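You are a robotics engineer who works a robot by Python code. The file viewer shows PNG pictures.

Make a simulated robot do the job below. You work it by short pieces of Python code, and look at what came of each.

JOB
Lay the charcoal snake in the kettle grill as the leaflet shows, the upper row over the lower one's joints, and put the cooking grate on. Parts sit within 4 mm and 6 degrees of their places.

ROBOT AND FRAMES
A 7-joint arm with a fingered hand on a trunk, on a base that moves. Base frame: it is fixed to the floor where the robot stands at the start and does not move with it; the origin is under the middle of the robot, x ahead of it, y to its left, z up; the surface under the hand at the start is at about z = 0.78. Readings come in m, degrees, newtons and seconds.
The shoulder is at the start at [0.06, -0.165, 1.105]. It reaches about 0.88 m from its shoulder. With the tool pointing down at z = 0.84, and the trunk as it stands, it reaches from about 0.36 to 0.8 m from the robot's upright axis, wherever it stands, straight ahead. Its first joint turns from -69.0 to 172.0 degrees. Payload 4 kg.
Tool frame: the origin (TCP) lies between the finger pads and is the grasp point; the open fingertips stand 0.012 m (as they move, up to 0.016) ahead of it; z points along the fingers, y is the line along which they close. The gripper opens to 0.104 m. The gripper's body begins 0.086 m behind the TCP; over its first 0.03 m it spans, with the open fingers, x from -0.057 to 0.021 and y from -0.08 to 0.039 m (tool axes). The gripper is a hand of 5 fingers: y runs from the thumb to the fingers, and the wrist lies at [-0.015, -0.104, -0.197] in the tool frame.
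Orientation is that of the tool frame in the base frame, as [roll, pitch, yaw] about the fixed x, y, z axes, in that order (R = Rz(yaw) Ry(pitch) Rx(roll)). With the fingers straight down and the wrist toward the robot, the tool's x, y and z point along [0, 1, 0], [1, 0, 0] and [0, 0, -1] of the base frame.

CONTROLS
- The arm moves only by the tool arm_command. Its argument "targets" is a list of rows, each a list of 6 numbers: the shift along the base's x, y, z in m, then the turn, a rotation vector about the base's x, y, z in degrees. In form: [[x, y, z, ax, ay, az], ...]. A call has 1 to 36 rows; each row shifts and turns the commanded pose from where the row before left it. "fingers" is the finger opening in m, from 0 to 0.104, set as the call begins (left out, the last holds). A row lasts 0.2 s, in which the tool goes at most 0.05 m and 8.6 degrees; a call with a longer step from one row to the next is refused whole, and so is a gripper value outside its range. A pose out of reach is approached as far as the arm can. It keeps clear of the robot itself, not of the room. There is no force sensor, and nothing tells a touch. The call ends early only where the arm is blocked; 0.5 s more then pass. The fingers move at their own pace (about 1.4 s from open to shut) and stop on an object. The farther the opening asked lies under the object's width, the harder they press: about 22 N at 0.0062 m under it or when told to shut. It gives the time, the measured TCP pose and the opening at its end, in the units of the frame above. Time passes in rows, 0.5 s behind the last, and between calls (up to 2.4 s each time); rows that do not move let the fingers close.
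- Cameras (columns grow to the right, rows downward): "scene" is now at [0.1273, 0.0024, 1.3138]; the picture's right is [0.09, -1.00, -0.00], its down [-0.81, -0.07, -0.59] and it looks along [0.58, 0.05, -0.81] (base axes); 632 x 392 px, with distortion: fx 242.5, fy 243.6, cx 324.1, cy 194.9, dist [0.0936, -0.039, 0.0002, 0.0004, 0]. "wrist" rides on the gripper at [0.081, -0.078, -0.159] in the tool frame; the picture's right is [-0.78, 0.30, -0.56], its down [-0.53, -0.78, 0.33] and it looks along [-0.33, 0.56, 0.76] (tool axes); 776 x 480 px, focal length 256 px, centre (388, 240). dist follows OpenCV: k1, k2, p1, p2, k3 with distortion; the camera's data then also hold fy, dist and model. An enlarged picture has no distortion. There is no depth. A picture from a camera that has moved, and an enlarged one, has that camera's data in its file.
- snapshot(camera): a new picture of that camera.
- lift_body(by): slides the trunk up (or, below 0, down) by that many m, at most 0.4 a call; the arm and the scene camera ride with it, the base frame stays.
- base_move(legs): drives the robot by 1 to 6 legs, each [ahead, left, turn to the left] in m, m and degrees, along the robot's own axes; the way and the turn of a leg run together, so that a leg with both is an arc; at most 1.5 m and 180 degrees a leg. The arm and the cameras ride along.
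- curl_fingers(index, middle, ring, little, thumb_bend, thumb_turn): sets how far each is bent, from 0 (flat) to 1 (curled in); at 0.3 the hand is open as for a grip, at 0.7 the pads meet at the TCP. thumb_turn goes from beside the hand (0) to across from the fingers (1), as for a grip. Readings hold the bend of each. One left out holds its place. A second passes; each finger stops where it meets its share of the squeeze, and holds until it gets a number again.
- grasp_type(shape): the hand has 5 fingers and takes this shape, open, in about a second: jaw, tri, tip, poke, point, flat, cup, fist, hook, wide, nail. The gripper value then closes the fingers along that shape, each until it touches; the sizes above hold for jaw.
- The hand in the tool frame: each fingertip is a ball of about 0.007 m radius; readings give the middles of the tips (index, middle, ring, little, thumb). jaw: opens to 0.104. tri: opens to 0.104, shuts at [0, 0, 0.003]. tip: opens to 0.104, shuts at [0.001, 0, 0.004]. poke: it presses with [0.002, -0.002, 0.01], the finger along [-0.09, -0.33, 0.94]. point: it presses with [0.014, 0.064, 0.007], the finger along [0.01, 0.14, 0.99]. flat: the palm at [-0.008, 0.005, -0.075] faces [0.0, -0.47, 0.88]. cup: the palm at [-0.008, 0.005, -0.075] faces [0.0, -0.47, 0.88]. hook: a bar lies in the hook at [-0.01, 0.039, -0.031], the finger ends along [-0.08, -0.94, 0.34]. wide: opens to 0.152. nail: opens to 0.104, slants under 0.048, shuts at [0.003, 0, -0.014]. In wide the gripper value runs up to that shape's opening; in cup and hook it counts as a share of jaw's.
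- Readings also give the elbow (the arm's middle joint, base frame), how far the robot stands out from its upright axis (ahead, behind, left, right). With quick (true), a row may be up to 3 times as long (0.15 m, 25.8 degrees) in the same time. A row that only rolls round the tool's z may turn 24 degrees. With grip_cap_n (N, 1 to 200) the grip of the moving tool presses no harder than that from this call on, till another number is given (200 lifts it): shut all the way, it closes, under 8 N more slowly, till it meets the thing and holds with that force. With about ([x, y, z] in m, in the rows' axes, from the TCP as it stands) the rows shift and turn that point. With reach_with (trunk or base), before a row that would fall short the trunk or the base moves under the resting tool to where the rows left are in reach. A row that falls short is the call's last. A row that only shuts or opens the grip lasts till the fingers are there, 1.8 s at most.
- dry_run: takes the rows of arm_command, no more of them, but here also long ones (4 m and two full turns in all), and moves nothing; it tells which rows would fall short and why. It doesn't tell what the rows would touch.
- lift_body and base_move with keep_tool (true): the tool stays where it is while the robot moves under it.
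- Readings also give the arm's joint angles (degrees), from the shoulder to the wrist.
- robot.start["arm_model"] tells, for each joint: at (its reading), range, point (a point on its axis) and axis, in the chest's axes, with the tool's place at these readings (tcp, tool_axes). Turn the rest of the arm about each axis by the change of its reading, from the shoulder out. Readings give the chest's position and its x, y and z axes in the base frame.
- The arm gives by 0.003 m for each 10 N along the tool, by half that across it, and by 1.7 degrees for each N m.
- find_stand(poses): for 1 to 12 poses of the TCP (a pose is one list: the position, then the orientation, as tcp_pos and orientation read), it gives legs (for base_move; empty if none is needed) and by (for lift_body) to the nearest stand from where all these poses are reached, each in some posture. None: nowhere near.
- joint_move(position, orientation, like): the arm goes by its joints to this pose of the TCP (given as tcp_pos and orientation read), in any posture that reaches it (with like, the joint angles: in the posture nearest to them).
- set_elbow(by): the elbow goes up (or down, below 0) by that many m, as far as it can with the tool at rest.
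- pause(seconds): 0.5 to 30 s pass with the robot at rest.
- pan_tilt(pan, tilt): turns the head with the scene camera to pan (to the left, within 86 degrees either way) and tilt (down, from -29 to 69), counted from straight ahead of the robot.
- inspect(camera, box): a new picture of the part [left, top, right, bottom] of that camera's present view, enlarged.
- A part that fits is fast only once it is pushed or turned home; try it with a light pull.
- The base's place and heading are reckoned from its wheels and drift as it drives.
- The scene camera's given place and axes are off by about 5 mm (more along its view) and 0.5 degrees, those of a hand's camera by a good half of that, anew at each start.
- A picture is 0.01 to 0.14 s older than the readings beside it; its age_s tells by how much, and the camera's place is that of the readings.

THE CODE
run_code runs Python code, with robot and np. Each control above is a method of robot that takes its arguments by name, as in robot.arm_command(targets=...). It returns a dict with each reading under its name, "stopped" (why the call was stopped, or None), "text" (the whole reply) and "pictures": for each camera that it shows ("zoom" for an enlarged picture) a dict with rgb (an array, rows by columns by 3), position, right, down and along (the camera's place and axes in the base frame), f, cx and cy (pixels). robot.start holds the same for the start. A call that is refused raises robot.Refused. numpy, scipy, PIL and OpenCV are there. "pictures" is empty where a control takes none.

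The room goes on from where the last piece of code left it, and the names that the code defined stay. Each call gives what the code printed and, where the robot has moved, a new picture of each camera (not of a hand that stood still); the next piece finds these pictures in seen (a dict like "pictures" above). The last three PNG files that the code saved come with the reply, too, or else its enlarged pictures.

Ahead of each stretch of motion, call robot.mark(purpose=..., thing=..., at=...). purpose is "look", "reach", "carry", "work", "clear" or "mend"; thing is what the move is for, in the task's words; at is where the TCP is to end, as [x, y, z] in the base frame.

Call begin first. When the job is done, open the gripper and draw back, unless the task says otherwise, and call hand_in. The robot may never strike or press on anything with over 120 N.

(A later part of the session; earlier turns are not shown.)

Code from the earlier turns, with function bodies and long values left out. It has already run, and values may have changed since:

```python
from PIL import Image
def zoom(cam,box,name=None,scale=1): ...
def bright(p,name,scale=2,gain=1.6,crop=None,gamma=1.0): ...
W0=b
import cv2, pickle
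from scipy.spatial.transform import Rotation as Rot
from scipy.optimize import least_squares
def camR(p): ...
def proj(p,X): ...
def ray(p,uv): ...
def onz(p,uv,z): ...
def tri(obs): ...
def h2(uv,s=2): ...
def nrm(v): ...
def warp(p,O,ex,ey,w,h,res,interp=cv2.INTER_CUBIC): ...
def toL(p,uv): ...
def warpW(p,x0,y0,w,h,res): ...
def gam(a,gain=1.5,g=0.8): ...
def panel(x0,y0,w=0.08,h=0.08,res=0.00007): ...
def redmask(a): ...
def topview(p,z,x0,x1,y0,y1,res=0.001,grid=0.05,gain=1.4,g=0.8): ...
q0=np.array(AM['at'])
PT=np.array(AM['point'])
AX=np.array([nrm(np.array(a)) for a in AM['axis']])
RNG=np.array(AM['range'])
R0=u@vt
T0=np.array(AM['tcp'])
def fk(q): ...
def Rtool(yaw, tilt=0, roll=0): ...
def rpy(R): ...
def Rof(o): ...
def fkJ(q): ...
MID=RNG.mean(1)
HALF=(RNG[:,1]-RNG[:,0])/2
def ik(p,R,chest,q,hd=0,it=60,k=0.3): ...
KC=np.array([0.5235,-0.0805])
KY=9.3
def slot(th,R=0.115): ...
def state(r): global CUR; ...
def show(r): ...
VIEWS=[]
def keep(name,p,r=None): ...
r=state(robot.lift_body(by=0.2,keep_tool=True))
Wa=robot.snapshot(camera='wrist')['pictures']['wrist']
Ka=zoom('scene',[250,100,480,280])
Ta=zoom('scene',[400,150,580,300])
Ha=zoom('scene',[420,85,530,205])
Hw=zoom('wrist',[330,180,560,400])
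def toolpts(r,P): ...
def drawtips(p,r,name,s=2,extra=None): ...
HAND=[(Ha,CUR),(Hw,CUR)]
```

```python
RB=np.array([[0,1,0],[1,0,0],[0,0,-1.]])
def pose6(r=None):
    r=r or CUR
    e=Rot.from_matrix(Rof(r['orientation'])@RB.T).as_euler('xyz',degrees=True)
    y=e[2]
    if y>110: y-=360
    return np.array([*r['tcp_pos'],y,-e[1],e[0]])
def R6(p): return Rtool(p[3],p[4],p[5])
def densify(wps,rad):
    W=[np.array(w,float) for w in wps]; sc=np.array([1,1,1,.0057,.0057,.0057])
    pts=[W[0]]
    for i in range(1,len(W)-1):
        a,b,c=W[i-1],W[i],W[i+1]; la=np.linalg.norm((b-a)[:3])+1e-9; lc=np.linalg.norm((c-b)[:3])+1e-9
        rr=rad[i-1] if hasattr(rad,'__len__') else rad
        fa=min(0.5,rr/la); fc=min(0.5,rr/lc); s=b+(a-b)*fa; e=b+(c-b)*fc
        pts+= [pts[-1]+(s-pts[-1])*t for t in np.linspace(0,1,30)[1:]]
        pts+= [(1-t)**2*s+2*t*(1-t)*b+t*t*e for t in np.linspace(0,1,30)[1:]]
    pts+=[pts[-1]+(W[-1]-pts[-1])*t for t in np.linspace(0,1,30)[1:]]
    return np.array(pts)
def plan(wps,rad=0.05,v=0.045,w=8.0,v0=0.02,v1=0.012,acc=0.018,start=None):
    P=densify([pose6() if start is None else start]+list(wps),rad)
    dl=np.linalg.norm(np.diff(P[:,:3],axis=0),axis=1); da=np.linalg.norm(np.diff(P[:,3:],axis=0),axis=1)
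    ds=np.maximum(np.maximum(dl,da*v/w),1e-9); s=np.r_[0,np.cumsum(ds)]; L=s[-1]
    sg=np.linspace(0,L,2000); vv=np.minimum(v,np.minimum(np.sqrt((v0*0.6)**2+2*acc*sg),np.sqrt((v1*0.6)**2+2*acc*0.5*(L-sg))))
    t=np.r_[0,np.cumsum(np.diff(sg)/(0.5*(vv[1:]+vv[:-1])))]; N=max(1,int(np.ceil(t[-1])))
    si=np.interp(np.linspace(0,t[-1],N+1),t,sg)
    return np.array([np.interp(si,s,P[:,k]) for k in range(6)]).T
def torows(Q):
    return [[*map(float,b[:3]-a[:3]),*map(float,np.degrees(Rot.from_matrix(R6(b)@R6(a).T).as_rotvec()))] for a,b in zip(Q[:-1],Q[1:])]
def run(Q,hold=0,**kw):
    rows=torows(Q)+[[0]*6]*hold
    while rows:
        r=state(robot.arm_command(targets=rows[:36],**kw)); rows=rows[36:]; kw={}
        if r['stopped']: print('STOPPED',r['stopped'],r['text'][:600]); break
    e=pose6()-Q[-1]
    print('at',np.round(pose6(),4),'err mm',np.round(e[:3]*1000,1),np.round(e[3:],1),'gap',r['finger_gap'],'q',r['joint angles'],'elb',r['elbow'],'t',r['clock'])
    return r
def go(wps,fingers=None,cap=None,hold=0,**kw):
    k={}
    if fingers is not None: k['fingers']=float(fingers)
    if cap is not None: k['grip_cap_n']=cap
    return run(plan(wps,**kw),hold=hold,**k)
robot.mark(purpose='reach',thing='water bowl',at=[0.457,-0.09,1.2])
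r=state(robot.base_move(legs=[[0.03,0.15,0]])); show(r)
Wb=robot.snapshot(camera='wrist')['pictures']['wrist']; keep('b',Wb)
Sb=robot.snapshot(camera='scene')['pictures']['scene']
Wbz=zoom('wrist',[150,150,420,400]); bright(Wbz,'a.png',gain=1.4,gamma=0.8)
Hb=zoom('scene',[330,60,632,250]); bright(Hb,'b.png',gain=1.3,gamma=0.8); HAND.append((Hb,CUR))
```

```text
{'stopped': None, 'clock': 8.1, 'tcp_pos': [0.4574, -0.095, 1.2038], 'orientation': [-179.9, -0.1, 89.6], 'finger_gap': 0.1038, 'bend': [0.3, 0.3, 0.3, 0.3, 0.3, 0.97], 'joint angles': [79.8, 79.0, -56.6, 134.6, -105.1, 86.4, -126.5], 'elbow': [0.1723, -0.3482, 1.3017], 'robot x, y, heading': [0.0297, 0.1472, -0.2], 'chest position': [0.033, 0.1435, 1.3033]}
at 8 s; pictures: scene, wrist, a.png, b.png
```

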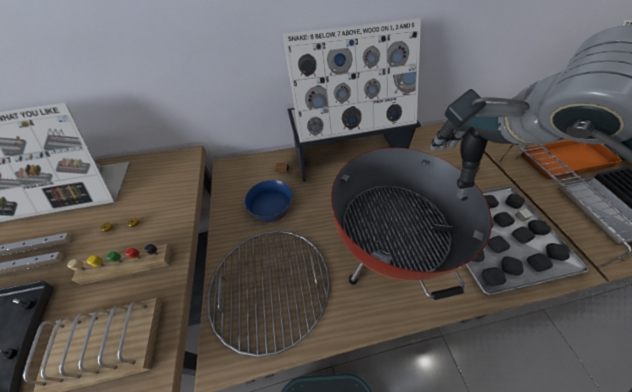

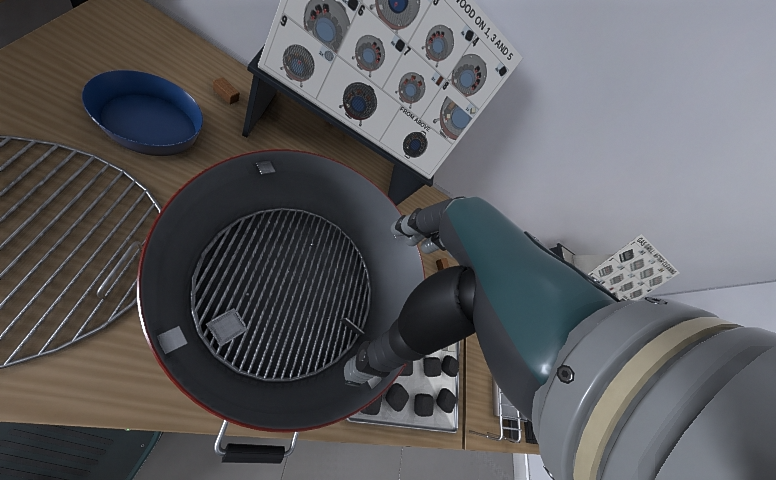

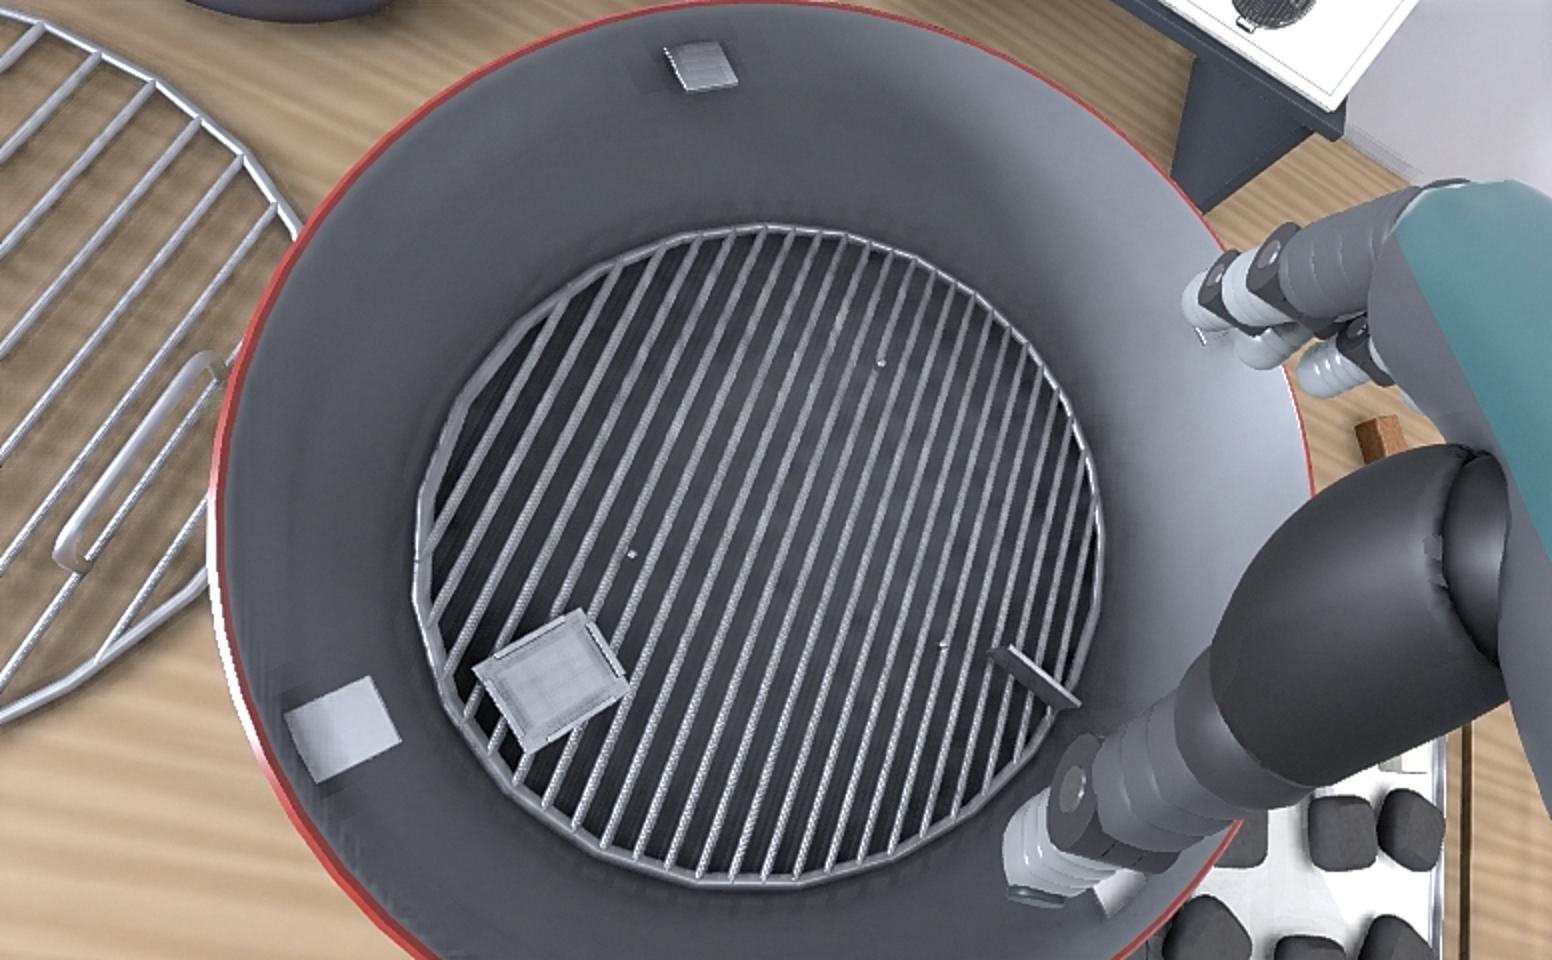

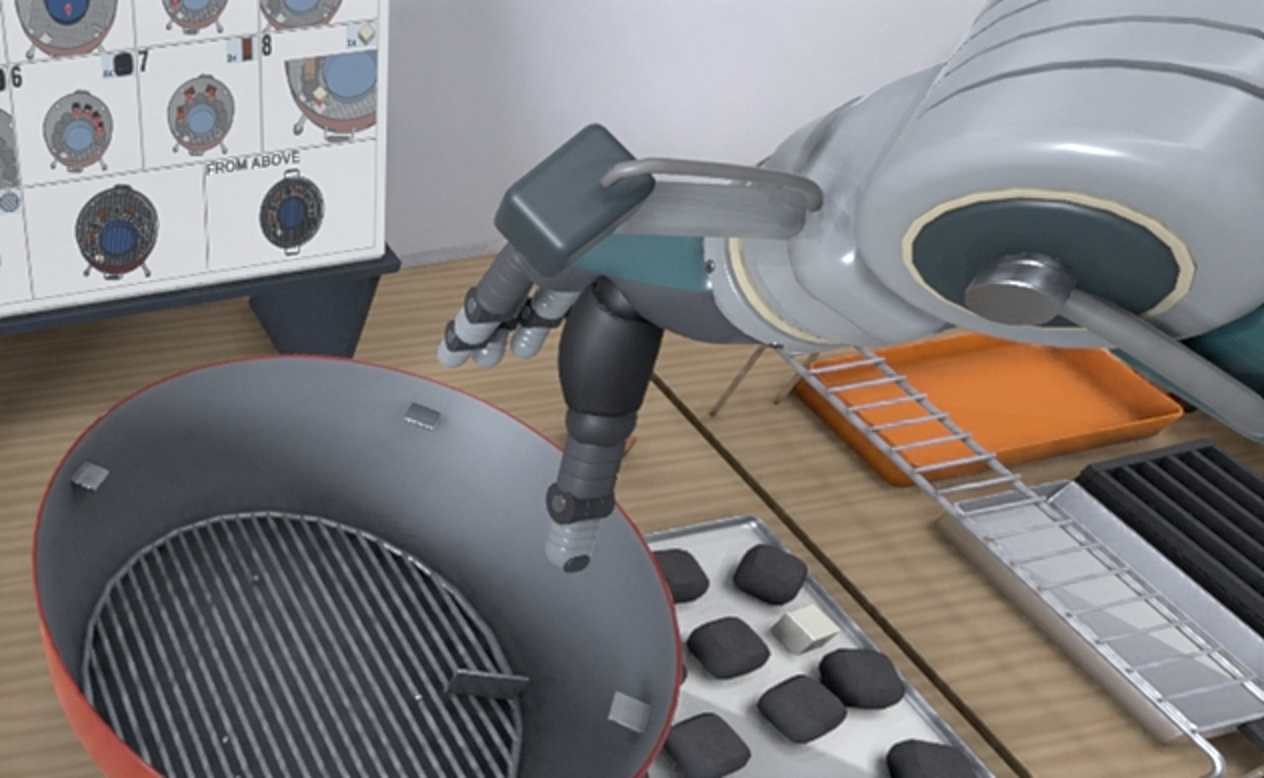

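```python
robot.mark(purpose='reach',thing='water bowl',at=[0.612,0.31,0.93])
r=go([[0.54,0.27,1.17,-5,5,0],[0.605,0.31,0.94,-5,5,0]],fingers=0.05,rad=0.12,v1=0.02)
def clearance(r=None):
    r=r or CUR
    ch=np.array(r['chest position']); Rc=np.array(r['chest axes']).T
    _,_,pts,_=fkJ(np.array(r['joint angles'])); pts=pts@Rc.T+ch
    a=np.linspace(0,2*np.pi,200); rim=np.c_[KC[0]+0.19*np.cos(a),KC[1]+0.19*np.sin(a),1.03+0*a]
    S=np.r_[np.linspace(pts[1],pts[3],20),np.linspace(pts[3],pts[5],20)]
    return np.linalg.norm(S[:,None]-rim[None],axis=2).min()
print(clearance())
Wc=robot.snapshot(camera='wrist')['pictures']['wrist']; keep('c',Wc)
Hc=zoom('scene',[200,130,350,250]); drawtips(Hc,CUR,'a.png'); HAND.append((Hc,CUR))
Wcz=zoom('wrist',[200,130,520,380]); drawtips(Wcz,CUR,'b.png'); HAND.append((Wcz,CUR)); print(CUR['fingertips'])
```

```text
at [ 0.603   0.3106  0.9411 -4.9914  4.9    -0.1004] err mm [-2.   0.6  1.1] [ 0.  -0.1 -0.1] gap 0.0494 q [75.1, -0.8, -102.0, 78.8, -145.9, 77.9, -82.4] elb [0.4165, 0.0017, 1.2144] t 12.2
0.15258114630949146
[[0.0055, 0.0319, 0.0039], [-0.011, 0.0325, 0.0034], [-0.0268, 0.0336, 0.0], [-0.0424, 0.0339, -0.0126], [-0.0002, -0.0332, 0.0035]]
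at 12 s; pictures: scene, wrist, a.png, b.png
```

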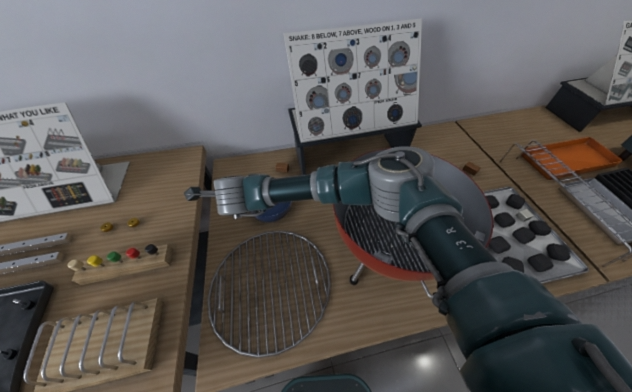

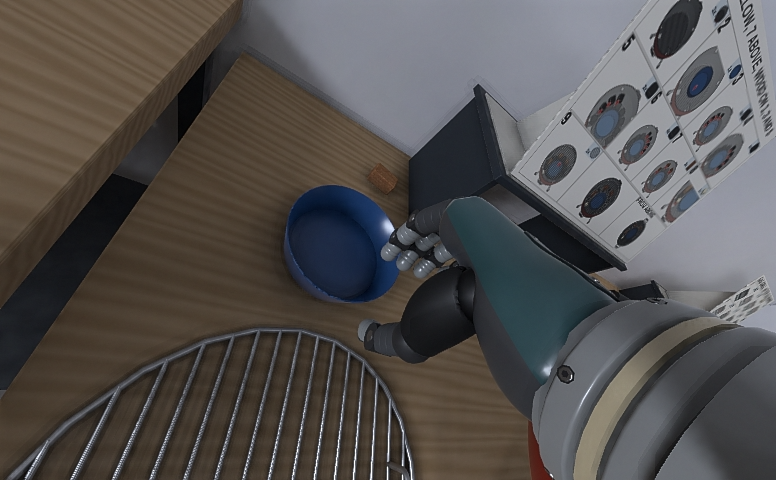

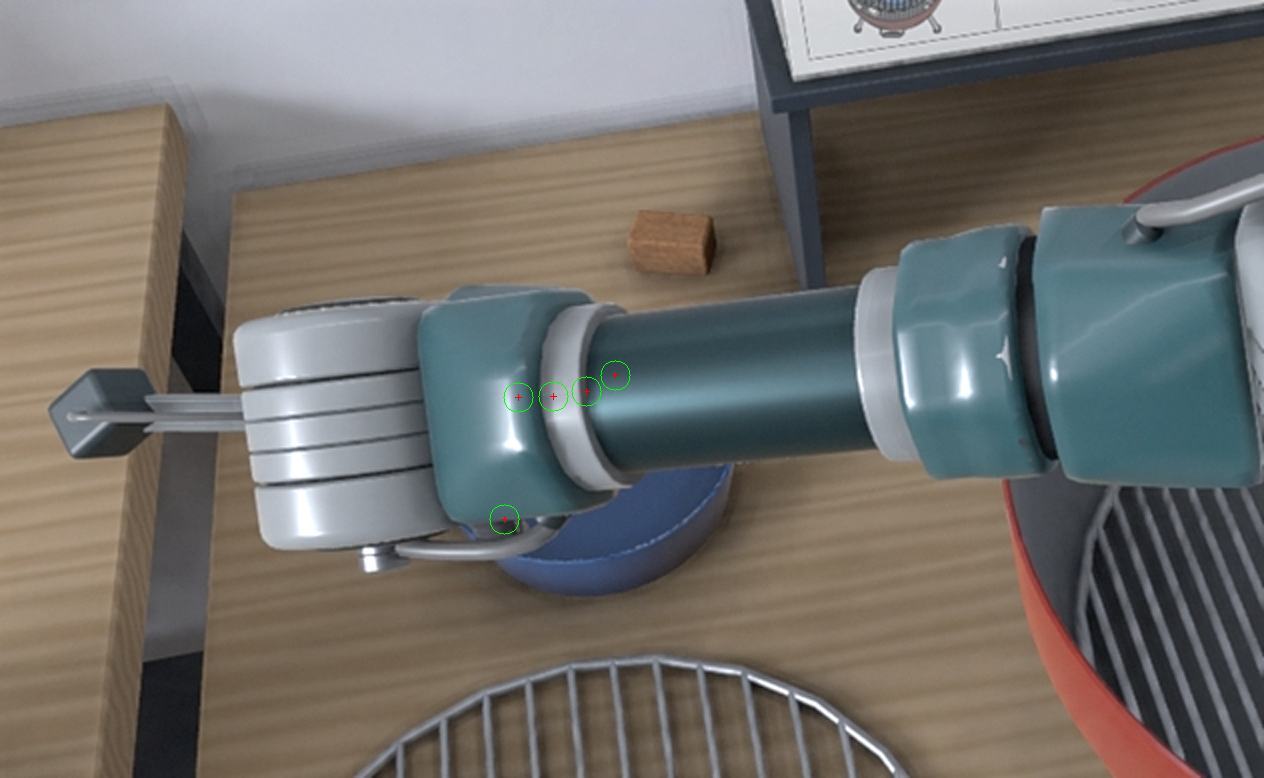

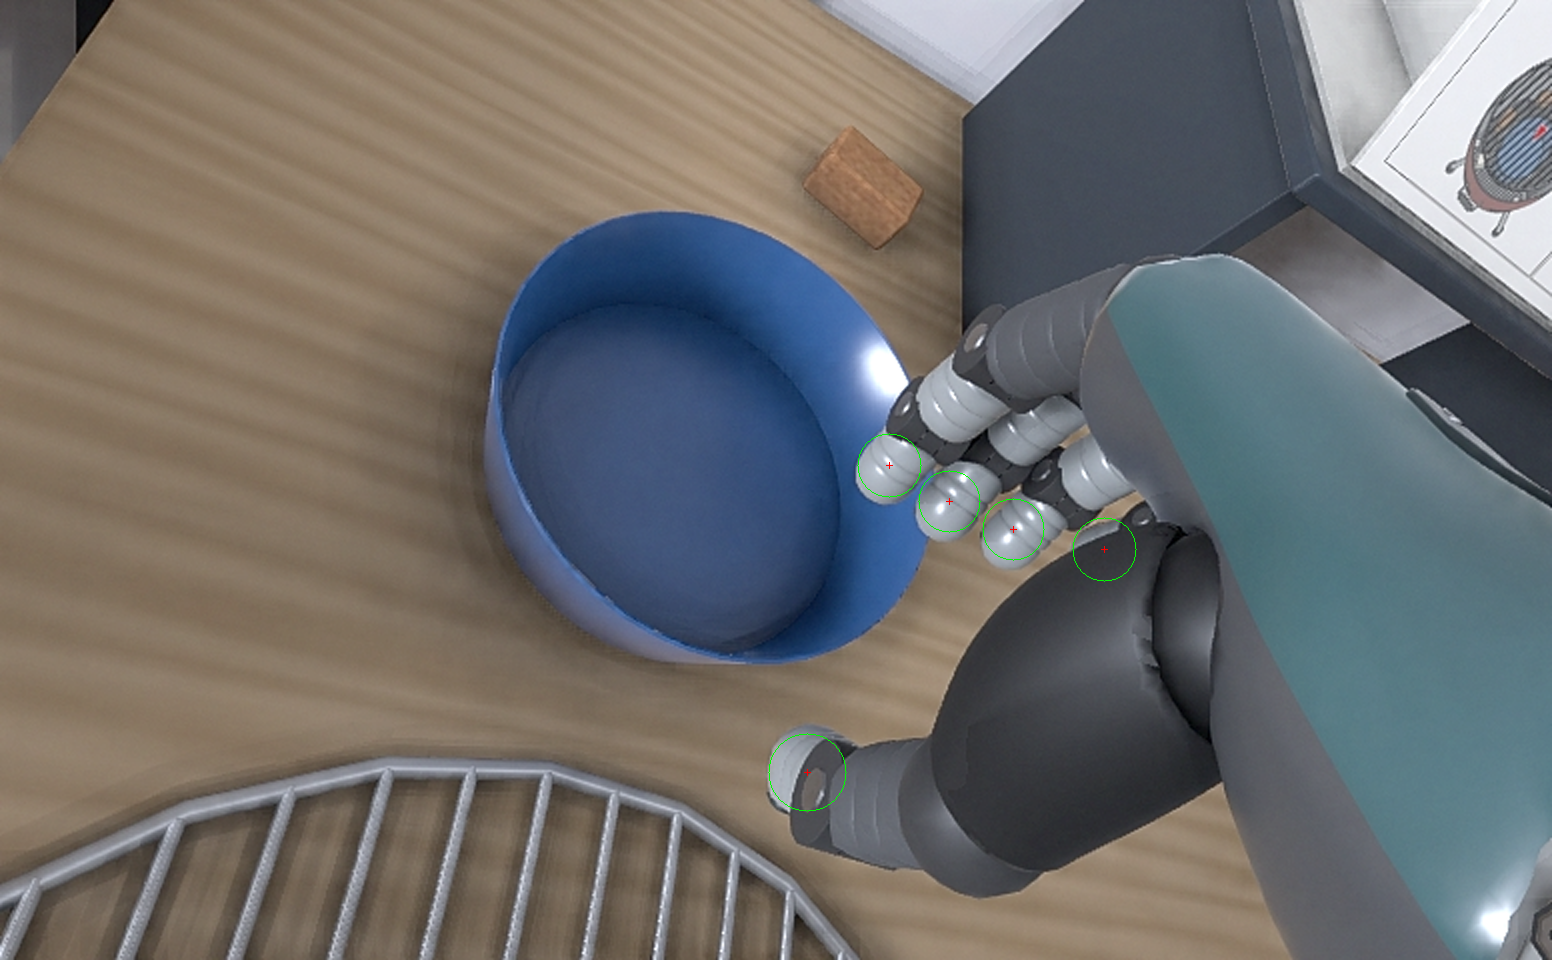

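```python
def edges_on_circle(p,c,z,R,angs,w=6,chan=None,sign=0):
    out=[]
    img=p['rgb'].astype(np.float32); f=img[...,2]-img[...,0] if chan is None else chan(img)
    for a in angs:
        X=np.array([[c[0]+r*np.cos(a),c[1]+r*np.sin(a),z] for r in (R,R+0.001)]); uv=proj(p,X); d=nrm(uv[1]-uv[0])
        t=np.arange(-w,w,0.25); S=uv[0]+t[:,None]*d
        v=cv2.remap(f,S[None,:,0].astype(np.float32),S[None,:,1].astype(np.float32),cv2.INTER_CUBIC)[0]
        g=-np.gradient(cv2.GaussianBlur(v[None],(0,0),2)[0]); out.append(S[np.argmax(g)])
    return np.array(out)
rimc=[h2(q) for q in [(497,350),(530,275),(590,229),(670,211),(760,230),(840,285),(895,355),(918,565),(880,622),(820,655),(760,663),(690,647),(610,598),(540,520),(503,440)]]
basec=[h2(q) for q in [(530,575),(570,618),(620,650),(670,662)]]
baseinc=[h2(q) for q in [(530,350),(580,312),(640,304),(720,322),(790,380),(830,460),(838,540),(810,610),(770,643)]]
Image.fromarray(cv2.resize(gam(Wb['rgb'][55:175,65:255]),None,fx=7,fy=7,interpolation=cv2.INTER_CUBIC)).save('a.png')
eb=edges_on_circle(Wb,(0.697,0.306),0.826,0.081,np.radians(np.arange(-60,110,15)))
def f(x):
    X=onz(Wcz,rimc,x[2]); r=list(np.hypot(X[:,0]-x[0],X[:,1]-x[1])-x[3])
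    X=onz(Wb,eb,x[2]); r+=list(np.hypot(X[:,0]-x[0],X[:,1]-x[1])-x[3])
    X=onz(Wcz,basec,x[5]); r+=list(np.hypot(X[:,0]-x[0],X[:,1]-x[1])-x[4])
    X=onz(Wcz,baseinc,x[5]+0.002); r+=list(np.hypot(X[:,0]-x[0],X[:,1]-x[1])-x[4]+0.002)
    return np.array(r)
s=least_squares(f,[0.7,0.3,0.83,0.08,0.07,0.78]); print(s.x,np.round(s.fun*1000,1))
for k,(a,b) in {'pinL':((574,443),(632,553)),'pinF':((990,253),(881,362)),'pinR':((1051,610),(943,645)),'stopI':((1139,613),(1012,647)),'stopO':((1239,697),(1080,704))}.items(): print(k,*tri([(W0,h2(a)),(Wbz,h2(b))]))
```

```text
[0.7085 0.3076 0.8263 0.0821 0.0722 0.7774] [ 0.9  0.7  0.   0.6  1.3  0.1 -0.7 -0.2  0.8  0.6  0.6 -0.3 -1.4 -1.1  0.1  1.3  0.5 -0.8 -1.5 -1.1 -0.5  0.3  0.3  0.2  0.4 -0.2 -0.7 -1.3 -0.7  0.2 -0.2
 -0.2  1.1  0.1  1.  -0.7 -2.2 -0.2  1.5  1.6]
pinL [ 0.4683 -0.0223  0.9222] [0.4 0.4]
pinF [ 0.5951 -0.0688  0.9197] [0.5 0.5]
pinR [ 0.4904 -0.1548  0.9215] [0.1 0.1]
stopI [ 0.4976 -0.1783  0.9413] [0.3 0.3]
stopO [ 0.4894 -0.2208  0.939 ] [0.3 0.3]
at 12 s; pictures: a.png
```

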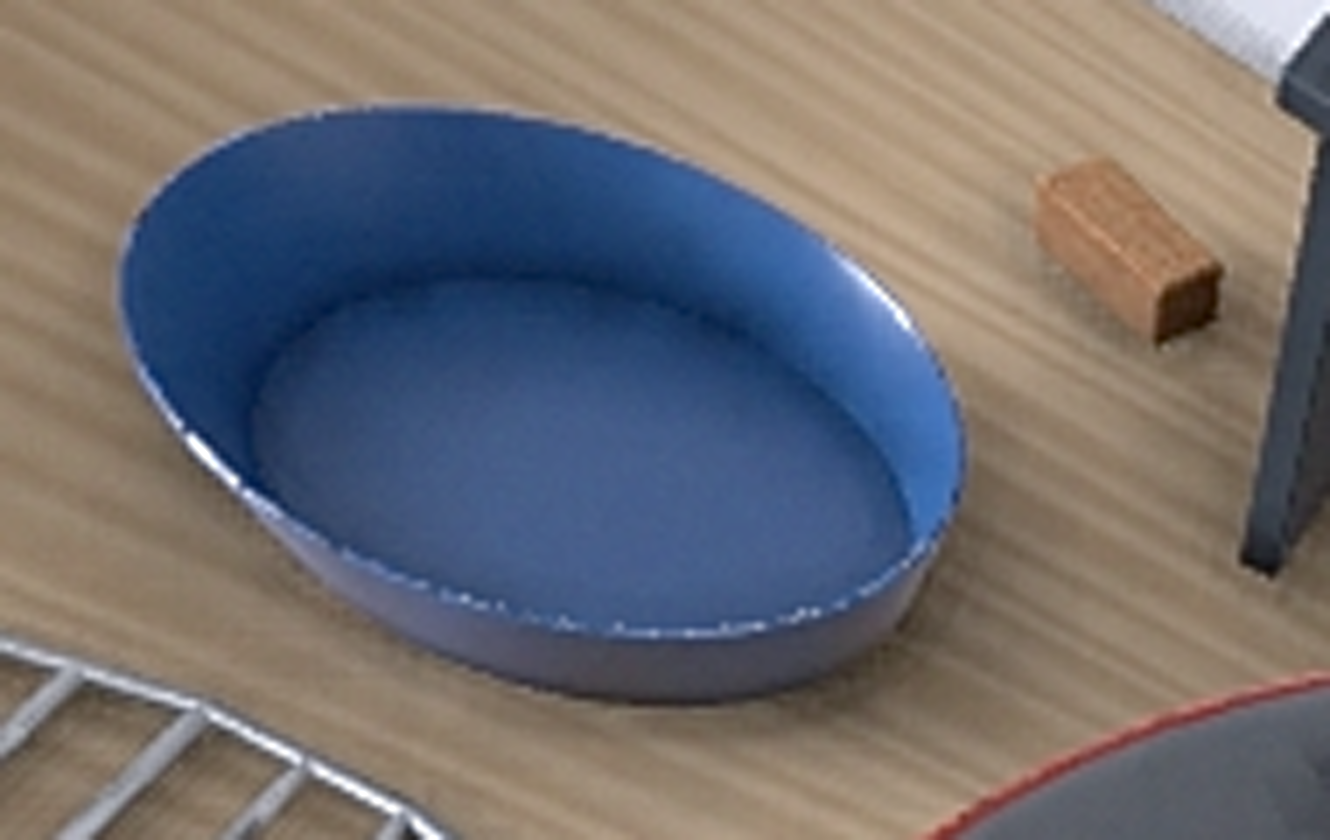

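```python
robot.mark(purpose='reach',thing='water bowl',at=[0.633,0.318,0.802])
r=go([[0.629,0.318,0.86,-5,5,0],[0.6335,0.318,0.802,-5,5,0]],fingers=0.036,rad=0.03,v=0.035,v1=0.008)
print(clearance())
Wd=robot.snapshot(camera='wrist')['pictures']['wrist']; keep('d',Wd)
Wdz=zoom('wrist',[200,130,520,380]); drawtips(Wdz,CUR,'a.png'); Rd=CUR
```

```text
at [ 0.6342  0.3171  0.8001 -4.8916  4.8    -0.1004] err mm [ 0.7 -0.9 -1.9] [ 0.1 -0.2 -0.1] gap 0.0357 q [58.5, -10.1, -101.4, 47.6, -157.9, 59.3, -87.6] elb [0.3746, 0.0596, 1.1266] t 13.8
0.0772695456678561
at 14 s; pictures: scene, wrist, a.png
```

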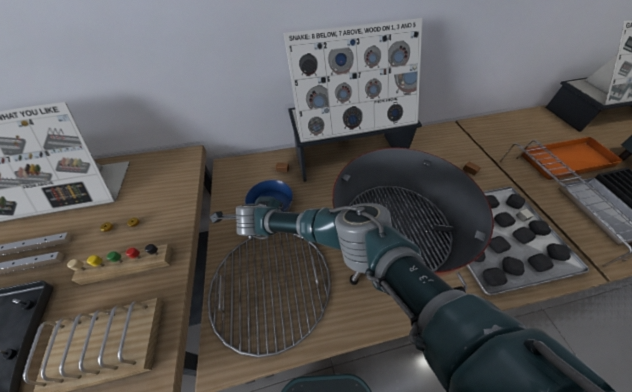

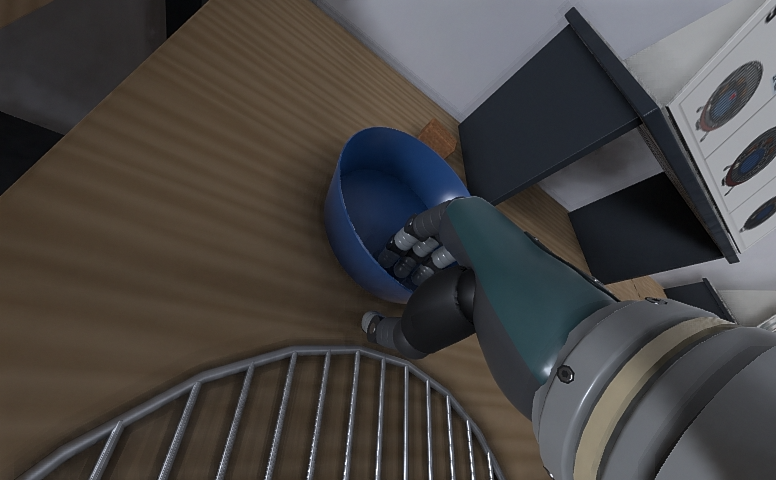

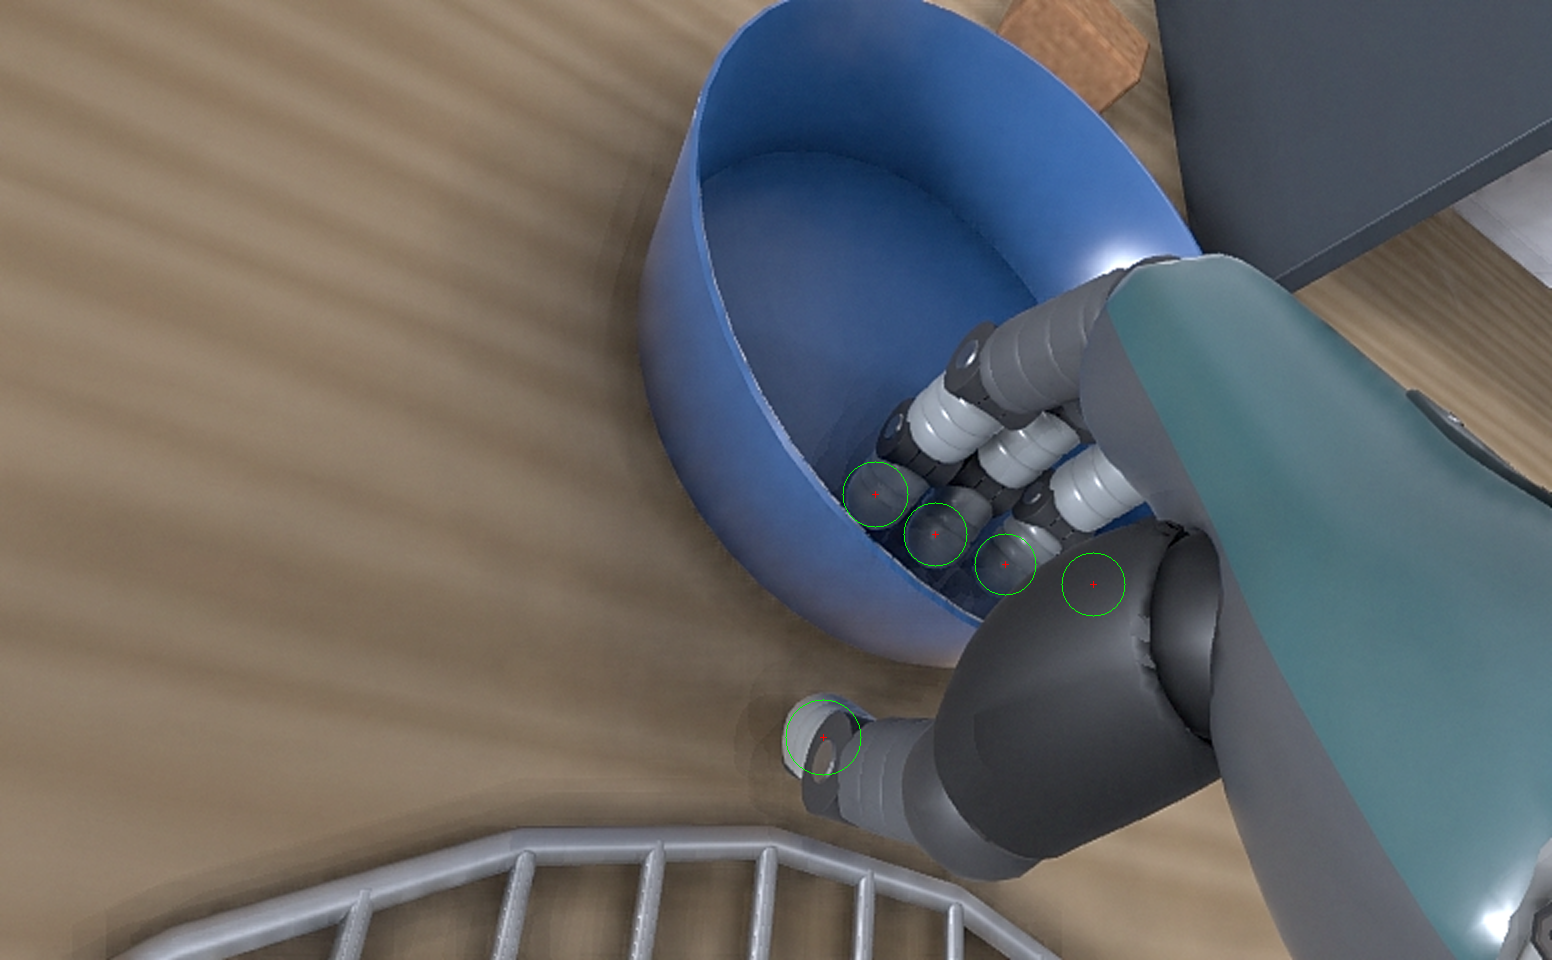

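```python
rimd=[h2(q) for q in [(697,120),(722,50),(760,10),(1000,35),(1100,120),(1180,225),(697,200),(715,295),(760,400),(830,495),(900,565),(960,612)]]
based=[h2(q) for q in [(640,310),(660,430),(720,535),(800,612),(880,655),(940,666)]]
def f(x):
    X=onz(Wcz,rimc,x[2]); r=list(np.hypot(X[:,0]-x[0],X[:,1]-x[1])-x[3])
    X=onz(Wdz,rimd,x[2]); r+=list(np.hypot(X[:,0]-x[0],X[:,1]-x[1])-x[3])
    X=onz(Wcz,basec,x[5]); r+=list(np.hypot(X[:,0]-x[0],X[:,1]-x[1])-x[4])
    X=onz(Wdz,based,x[5]); r+=list(np.hypot(X[:,0]-x[0],X[:,1]-x[1])-x[4])
    return np.array(r)
s=least_squares(f,[0.7,0.3,0.83,0.08,0.07,0.78]); print(s.x,np.round(s.fun*1000,1))
r=state(robot.arm_command(targets=[[0]*6],fingers=0.0)); show(r); print(r['fingertips'])
We=zoom('wrist',[200,100,520,380]); drawtips(We,CUR,'a.png')
robot.mark(purpose='carry',thing='water bowl',at=[0.634,0.317,0.85])
r=go([pose6()+[0,0,0.05,0,0,0]],v=0.02,v0=0.008); print(r['fingertips'])
Wf=zoom('wrist',[200,100,520,380]); drawtips(Wf,CUR,'b.png')
```

```text
[0.7104 0.3076 0.8244 0.0829 0.0737 0.778 ] [ 0.3 -0.2 -1.  -0.4  0.4 -0.5 -1.1  0.3  1.4  1.2  1.1  0.  -1.3 -1.2 -0.3  0.6  1.2  1.5  1.8 -0.2 -1.7 -0.1  0.1  0.2 -0.7 -0.9 -0.3 -0.9 -0.1  0.8  0.2
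 -0.1  0.3  0.1 -0.1  0.1 -0.2]
{'stopped': None, 'clock': 15.9, 'tcp_pos': [0.6343, 0.3166, 0.7996], 'orientation': [174.9, 0.0, 85.2], 'finger_gap': 0.0, 'bend': [0.7, 0.71, 0.71, 0.65, 0.68, 1.0], 'joint angles': [58.4, -10.1, -101.5, 47.5, -158.1, 59.3, -87.4], 'elbow': [0.3746, 0.0596, 1.1266], 'robot x, y, heading': [0.0298, 0.1475, -0.2], 'chest position': [0.0341, 0.146, 1.3032]}
[[0.0079, 0.0033, 0.0048], [-0.0112, 0.0029, 0.0022], [-0.0274, 0.0035, -0.0001], [-0.0434, 0.016, -0.0125], [0.0012, -0.0091, 0.0026]]
at [ 0.6326  0.3189  0.8516 -4.8     5.      0.    ] err mm [-1.7  2.3  2. ] [-0.  -0.1  0. ] gap 0.0 q [62.4, -6.4, -98.3, 58.3, -156.5, 66.7, -88.8] elb [0.3888, 0.0394, 1.1473] t 17.3
[[0.0049, 0.0051, 0.0044], [-0.0118, 0.0031, 0.0026], [-0.0273, 0.0055, 0.0012], [-0.0434, 0.016, -0.0125], [0.0012, -0.0077, 0.0025]]
at 17 s; pictures: scene, wrist, a.png, b.png
```

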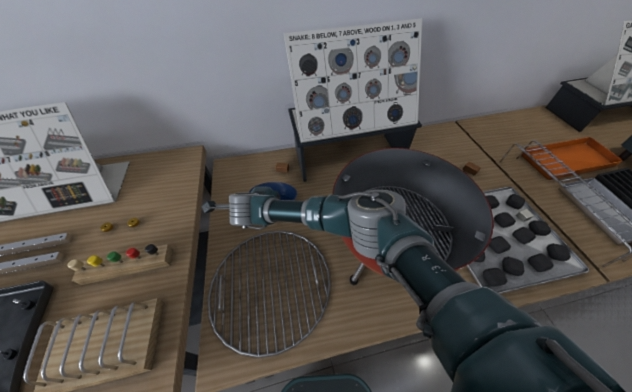

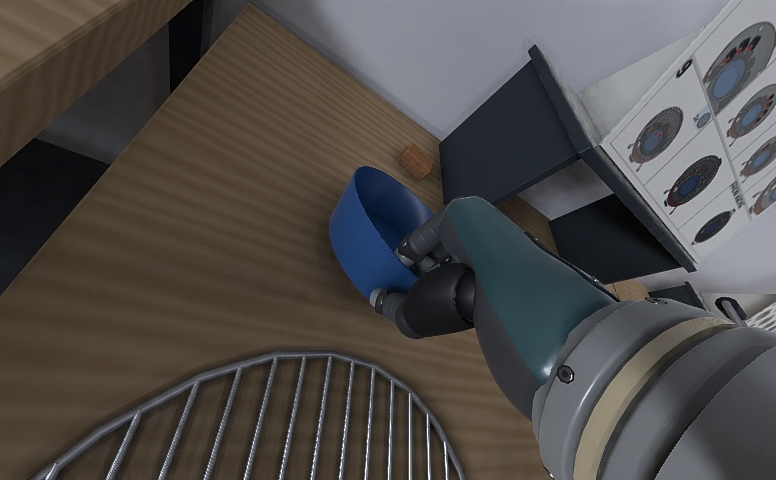

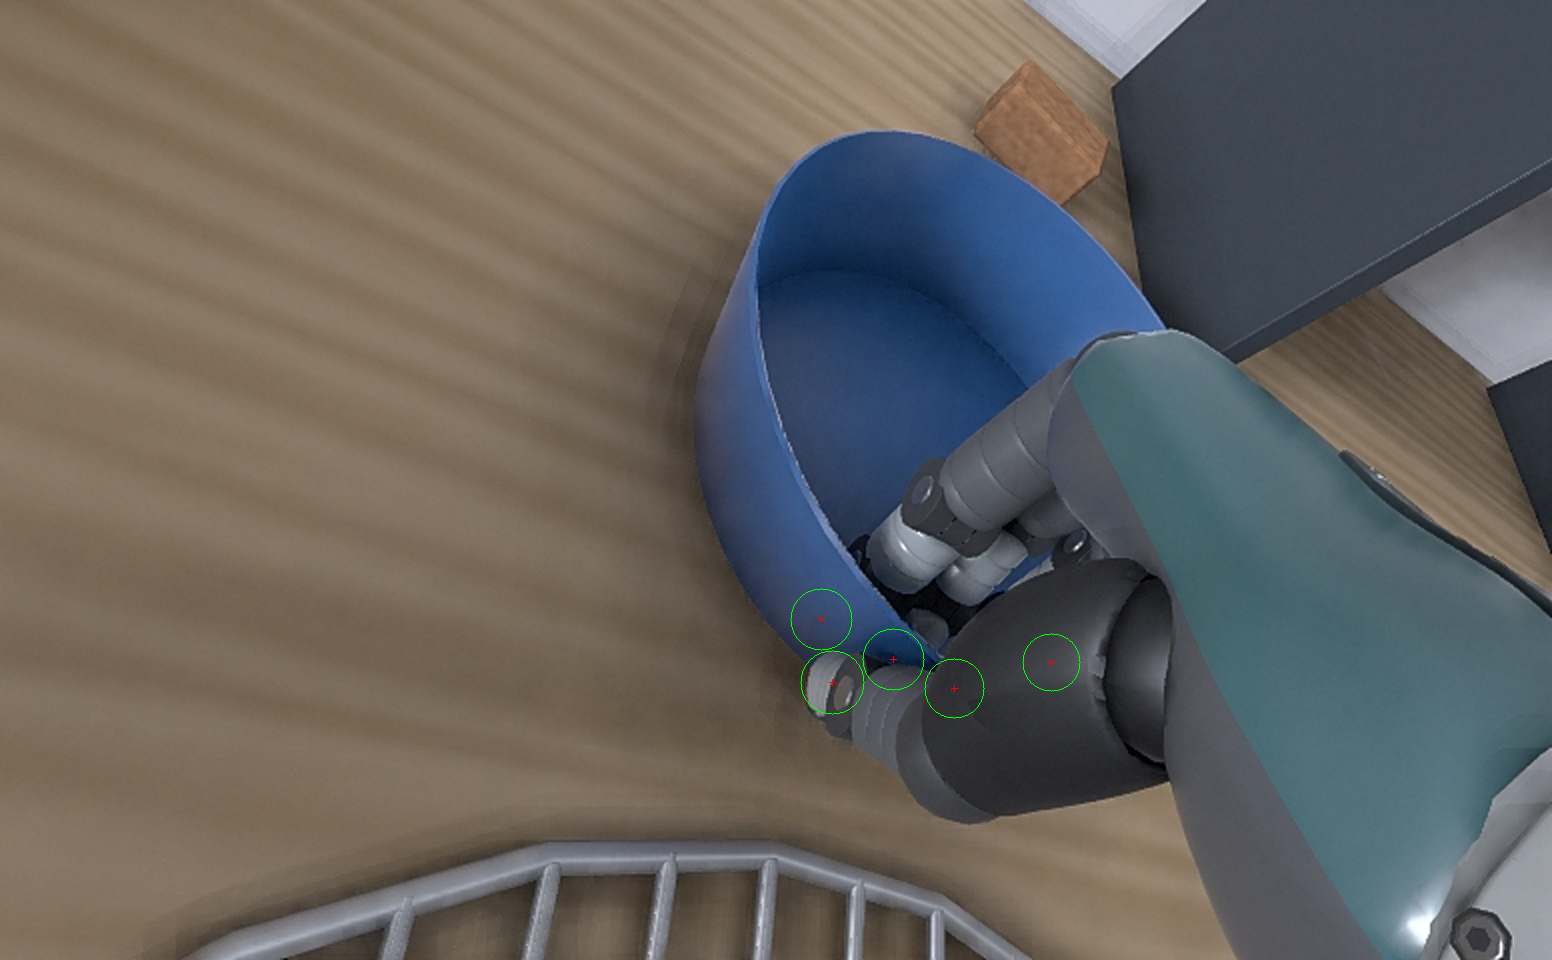

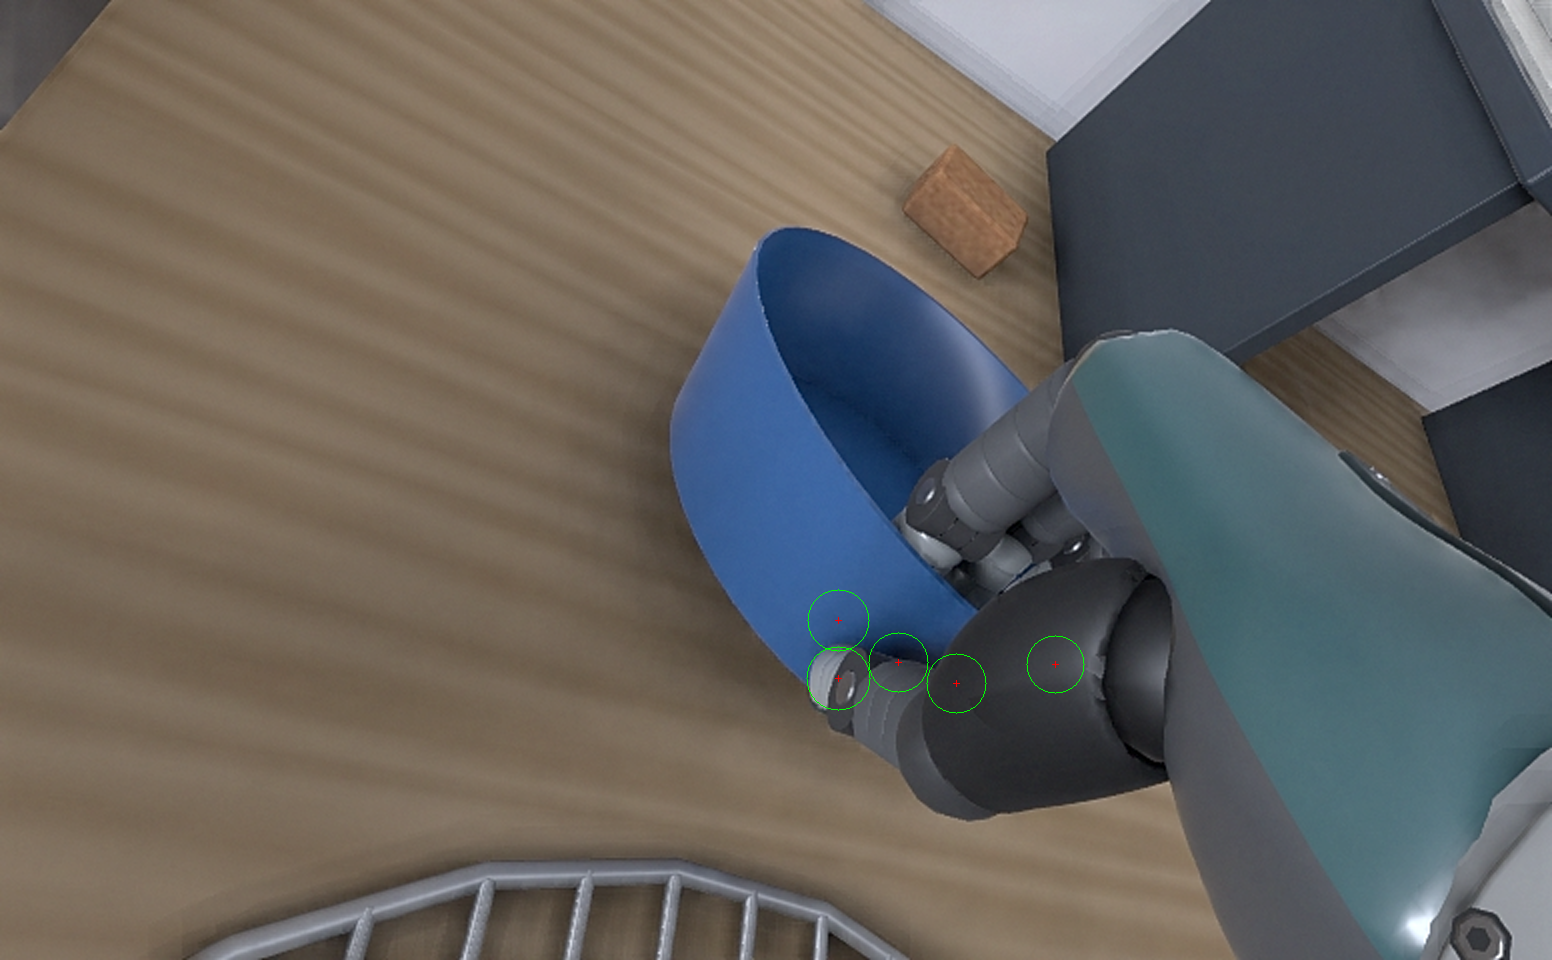

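```python
BR,BB,BH=0.0825,0.073,0.047
def circ_res(p,uv,c,nn,R):
    a=np.linspace(0,2*np.pi,720); e1=nrm(np.cross(nn,[0,1,0])); e2=np.cross(nn,e1)
    U=proj(p,c+R*(np.cos(a)[:,None]*e1+np.sin(a)[:,None]*e2)); uv=np.array(uv)
    i=np.argmin(np.linalg.norm(U[None]-uv[:,None],axis=2),1); t=U[(i+1)%720]-U[i-1]; t/=np.linalg.norm(t,axis=1)[:,None]
    d=uv-U[i]; return d[:,0]*t[:,1]-d[:,1]*t[:,0]
def fitbowl(p,rim,base,x0):
    def f(x):
        nn=nrm(np.array([x[3],x[4],1])); return np.r_[circ_res(p,[h2(q) for q in rim],x[:3]+nn*BH,nn,BR),circ_res(p,[h2(q) for q in base],x[:3],nn,BB)]
    s=least_squares(f,x0,x_scale=[.001,.001,.001,.01,.01]); x=s.x; nn=nrm(np.array([x[3],x[4],1]))
    print('base centre',x[:3],'n',nn,'tilt',np.degrees(np.arccos(nn[2])),'lowest',x[2]-BB*np.hypot(nn[0],nn[1]),'rms',np.sqrt(np.mean(s.fun**2)))
    return x[:3],nn
fitbowl(Wf,[(755,255),(768,233),(795,227),(850,244),(920,290),(1020,380),(768,320),(805,405),(860,483),(920,555),(970,603)],[(671,440),(685,510),(725,590),(770,648),(803,682)],[0.70,0.31,0.805,0.35,0])
fitbowl(We,[(757,250),(785,180),(830,142),(890,131),(970,152),(1060,205),(1150,305),(762,345),(790,450),(840,545),(900,620)],[(696,420),(705,500),(740,580),(790,645)],[0.70,0.31,0.78,0.05,0])
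```

```text
base centre [0.688  0.2961 0.8104] n [ 0.369  -0.0893  0.9251] tilt 22.314138429011095 lowest 0.7827324689944571 rms 0.5001197819810533
base centre [0.7034 0.2939 0.7805] n [ 0.0088 -0.0008  1.    ] tilt 0.5083318671195811 lowest 0.7798586928665611 rms 0.5959390808221319
at 17 s; pictures: none, as the robot has not moved
```

```python
robot.mark(purpose='carry',thing='water bowl',at=[0.64,0.319,0.93])
r=go([[0.64,0.319,0.93,-5,18,0]],v=0.02,v0=0.008,w=3); print(r['fingertips'])
Wg=zoom('wrist',[200,100,520,380]); drawtips(Wg,CUR,'b.png')
```

```text
at [ 0.6402  0.319   0.931  -5.0975 17.9997  0.3154] err mm [0.2 0.  1. ] [-0.1 -0.   0.3] gap 0.0 q [69.0, -3.1, -101.7, 72.9, -164.7, 77.3, -79.4] elb [0.4055, 0.0203, 1.1754] t 18.9
[[0.007, 0.0037, 0.0037], [-0.0118, 0.0031, 0.0026], [-0.0283, 0.0054, 0.0018], [-0.0423, 0.014, -0.0137], [0.0012, -0.0077, 0.0025]]
at 19 s; pictures: scene, wrist, b.png
```

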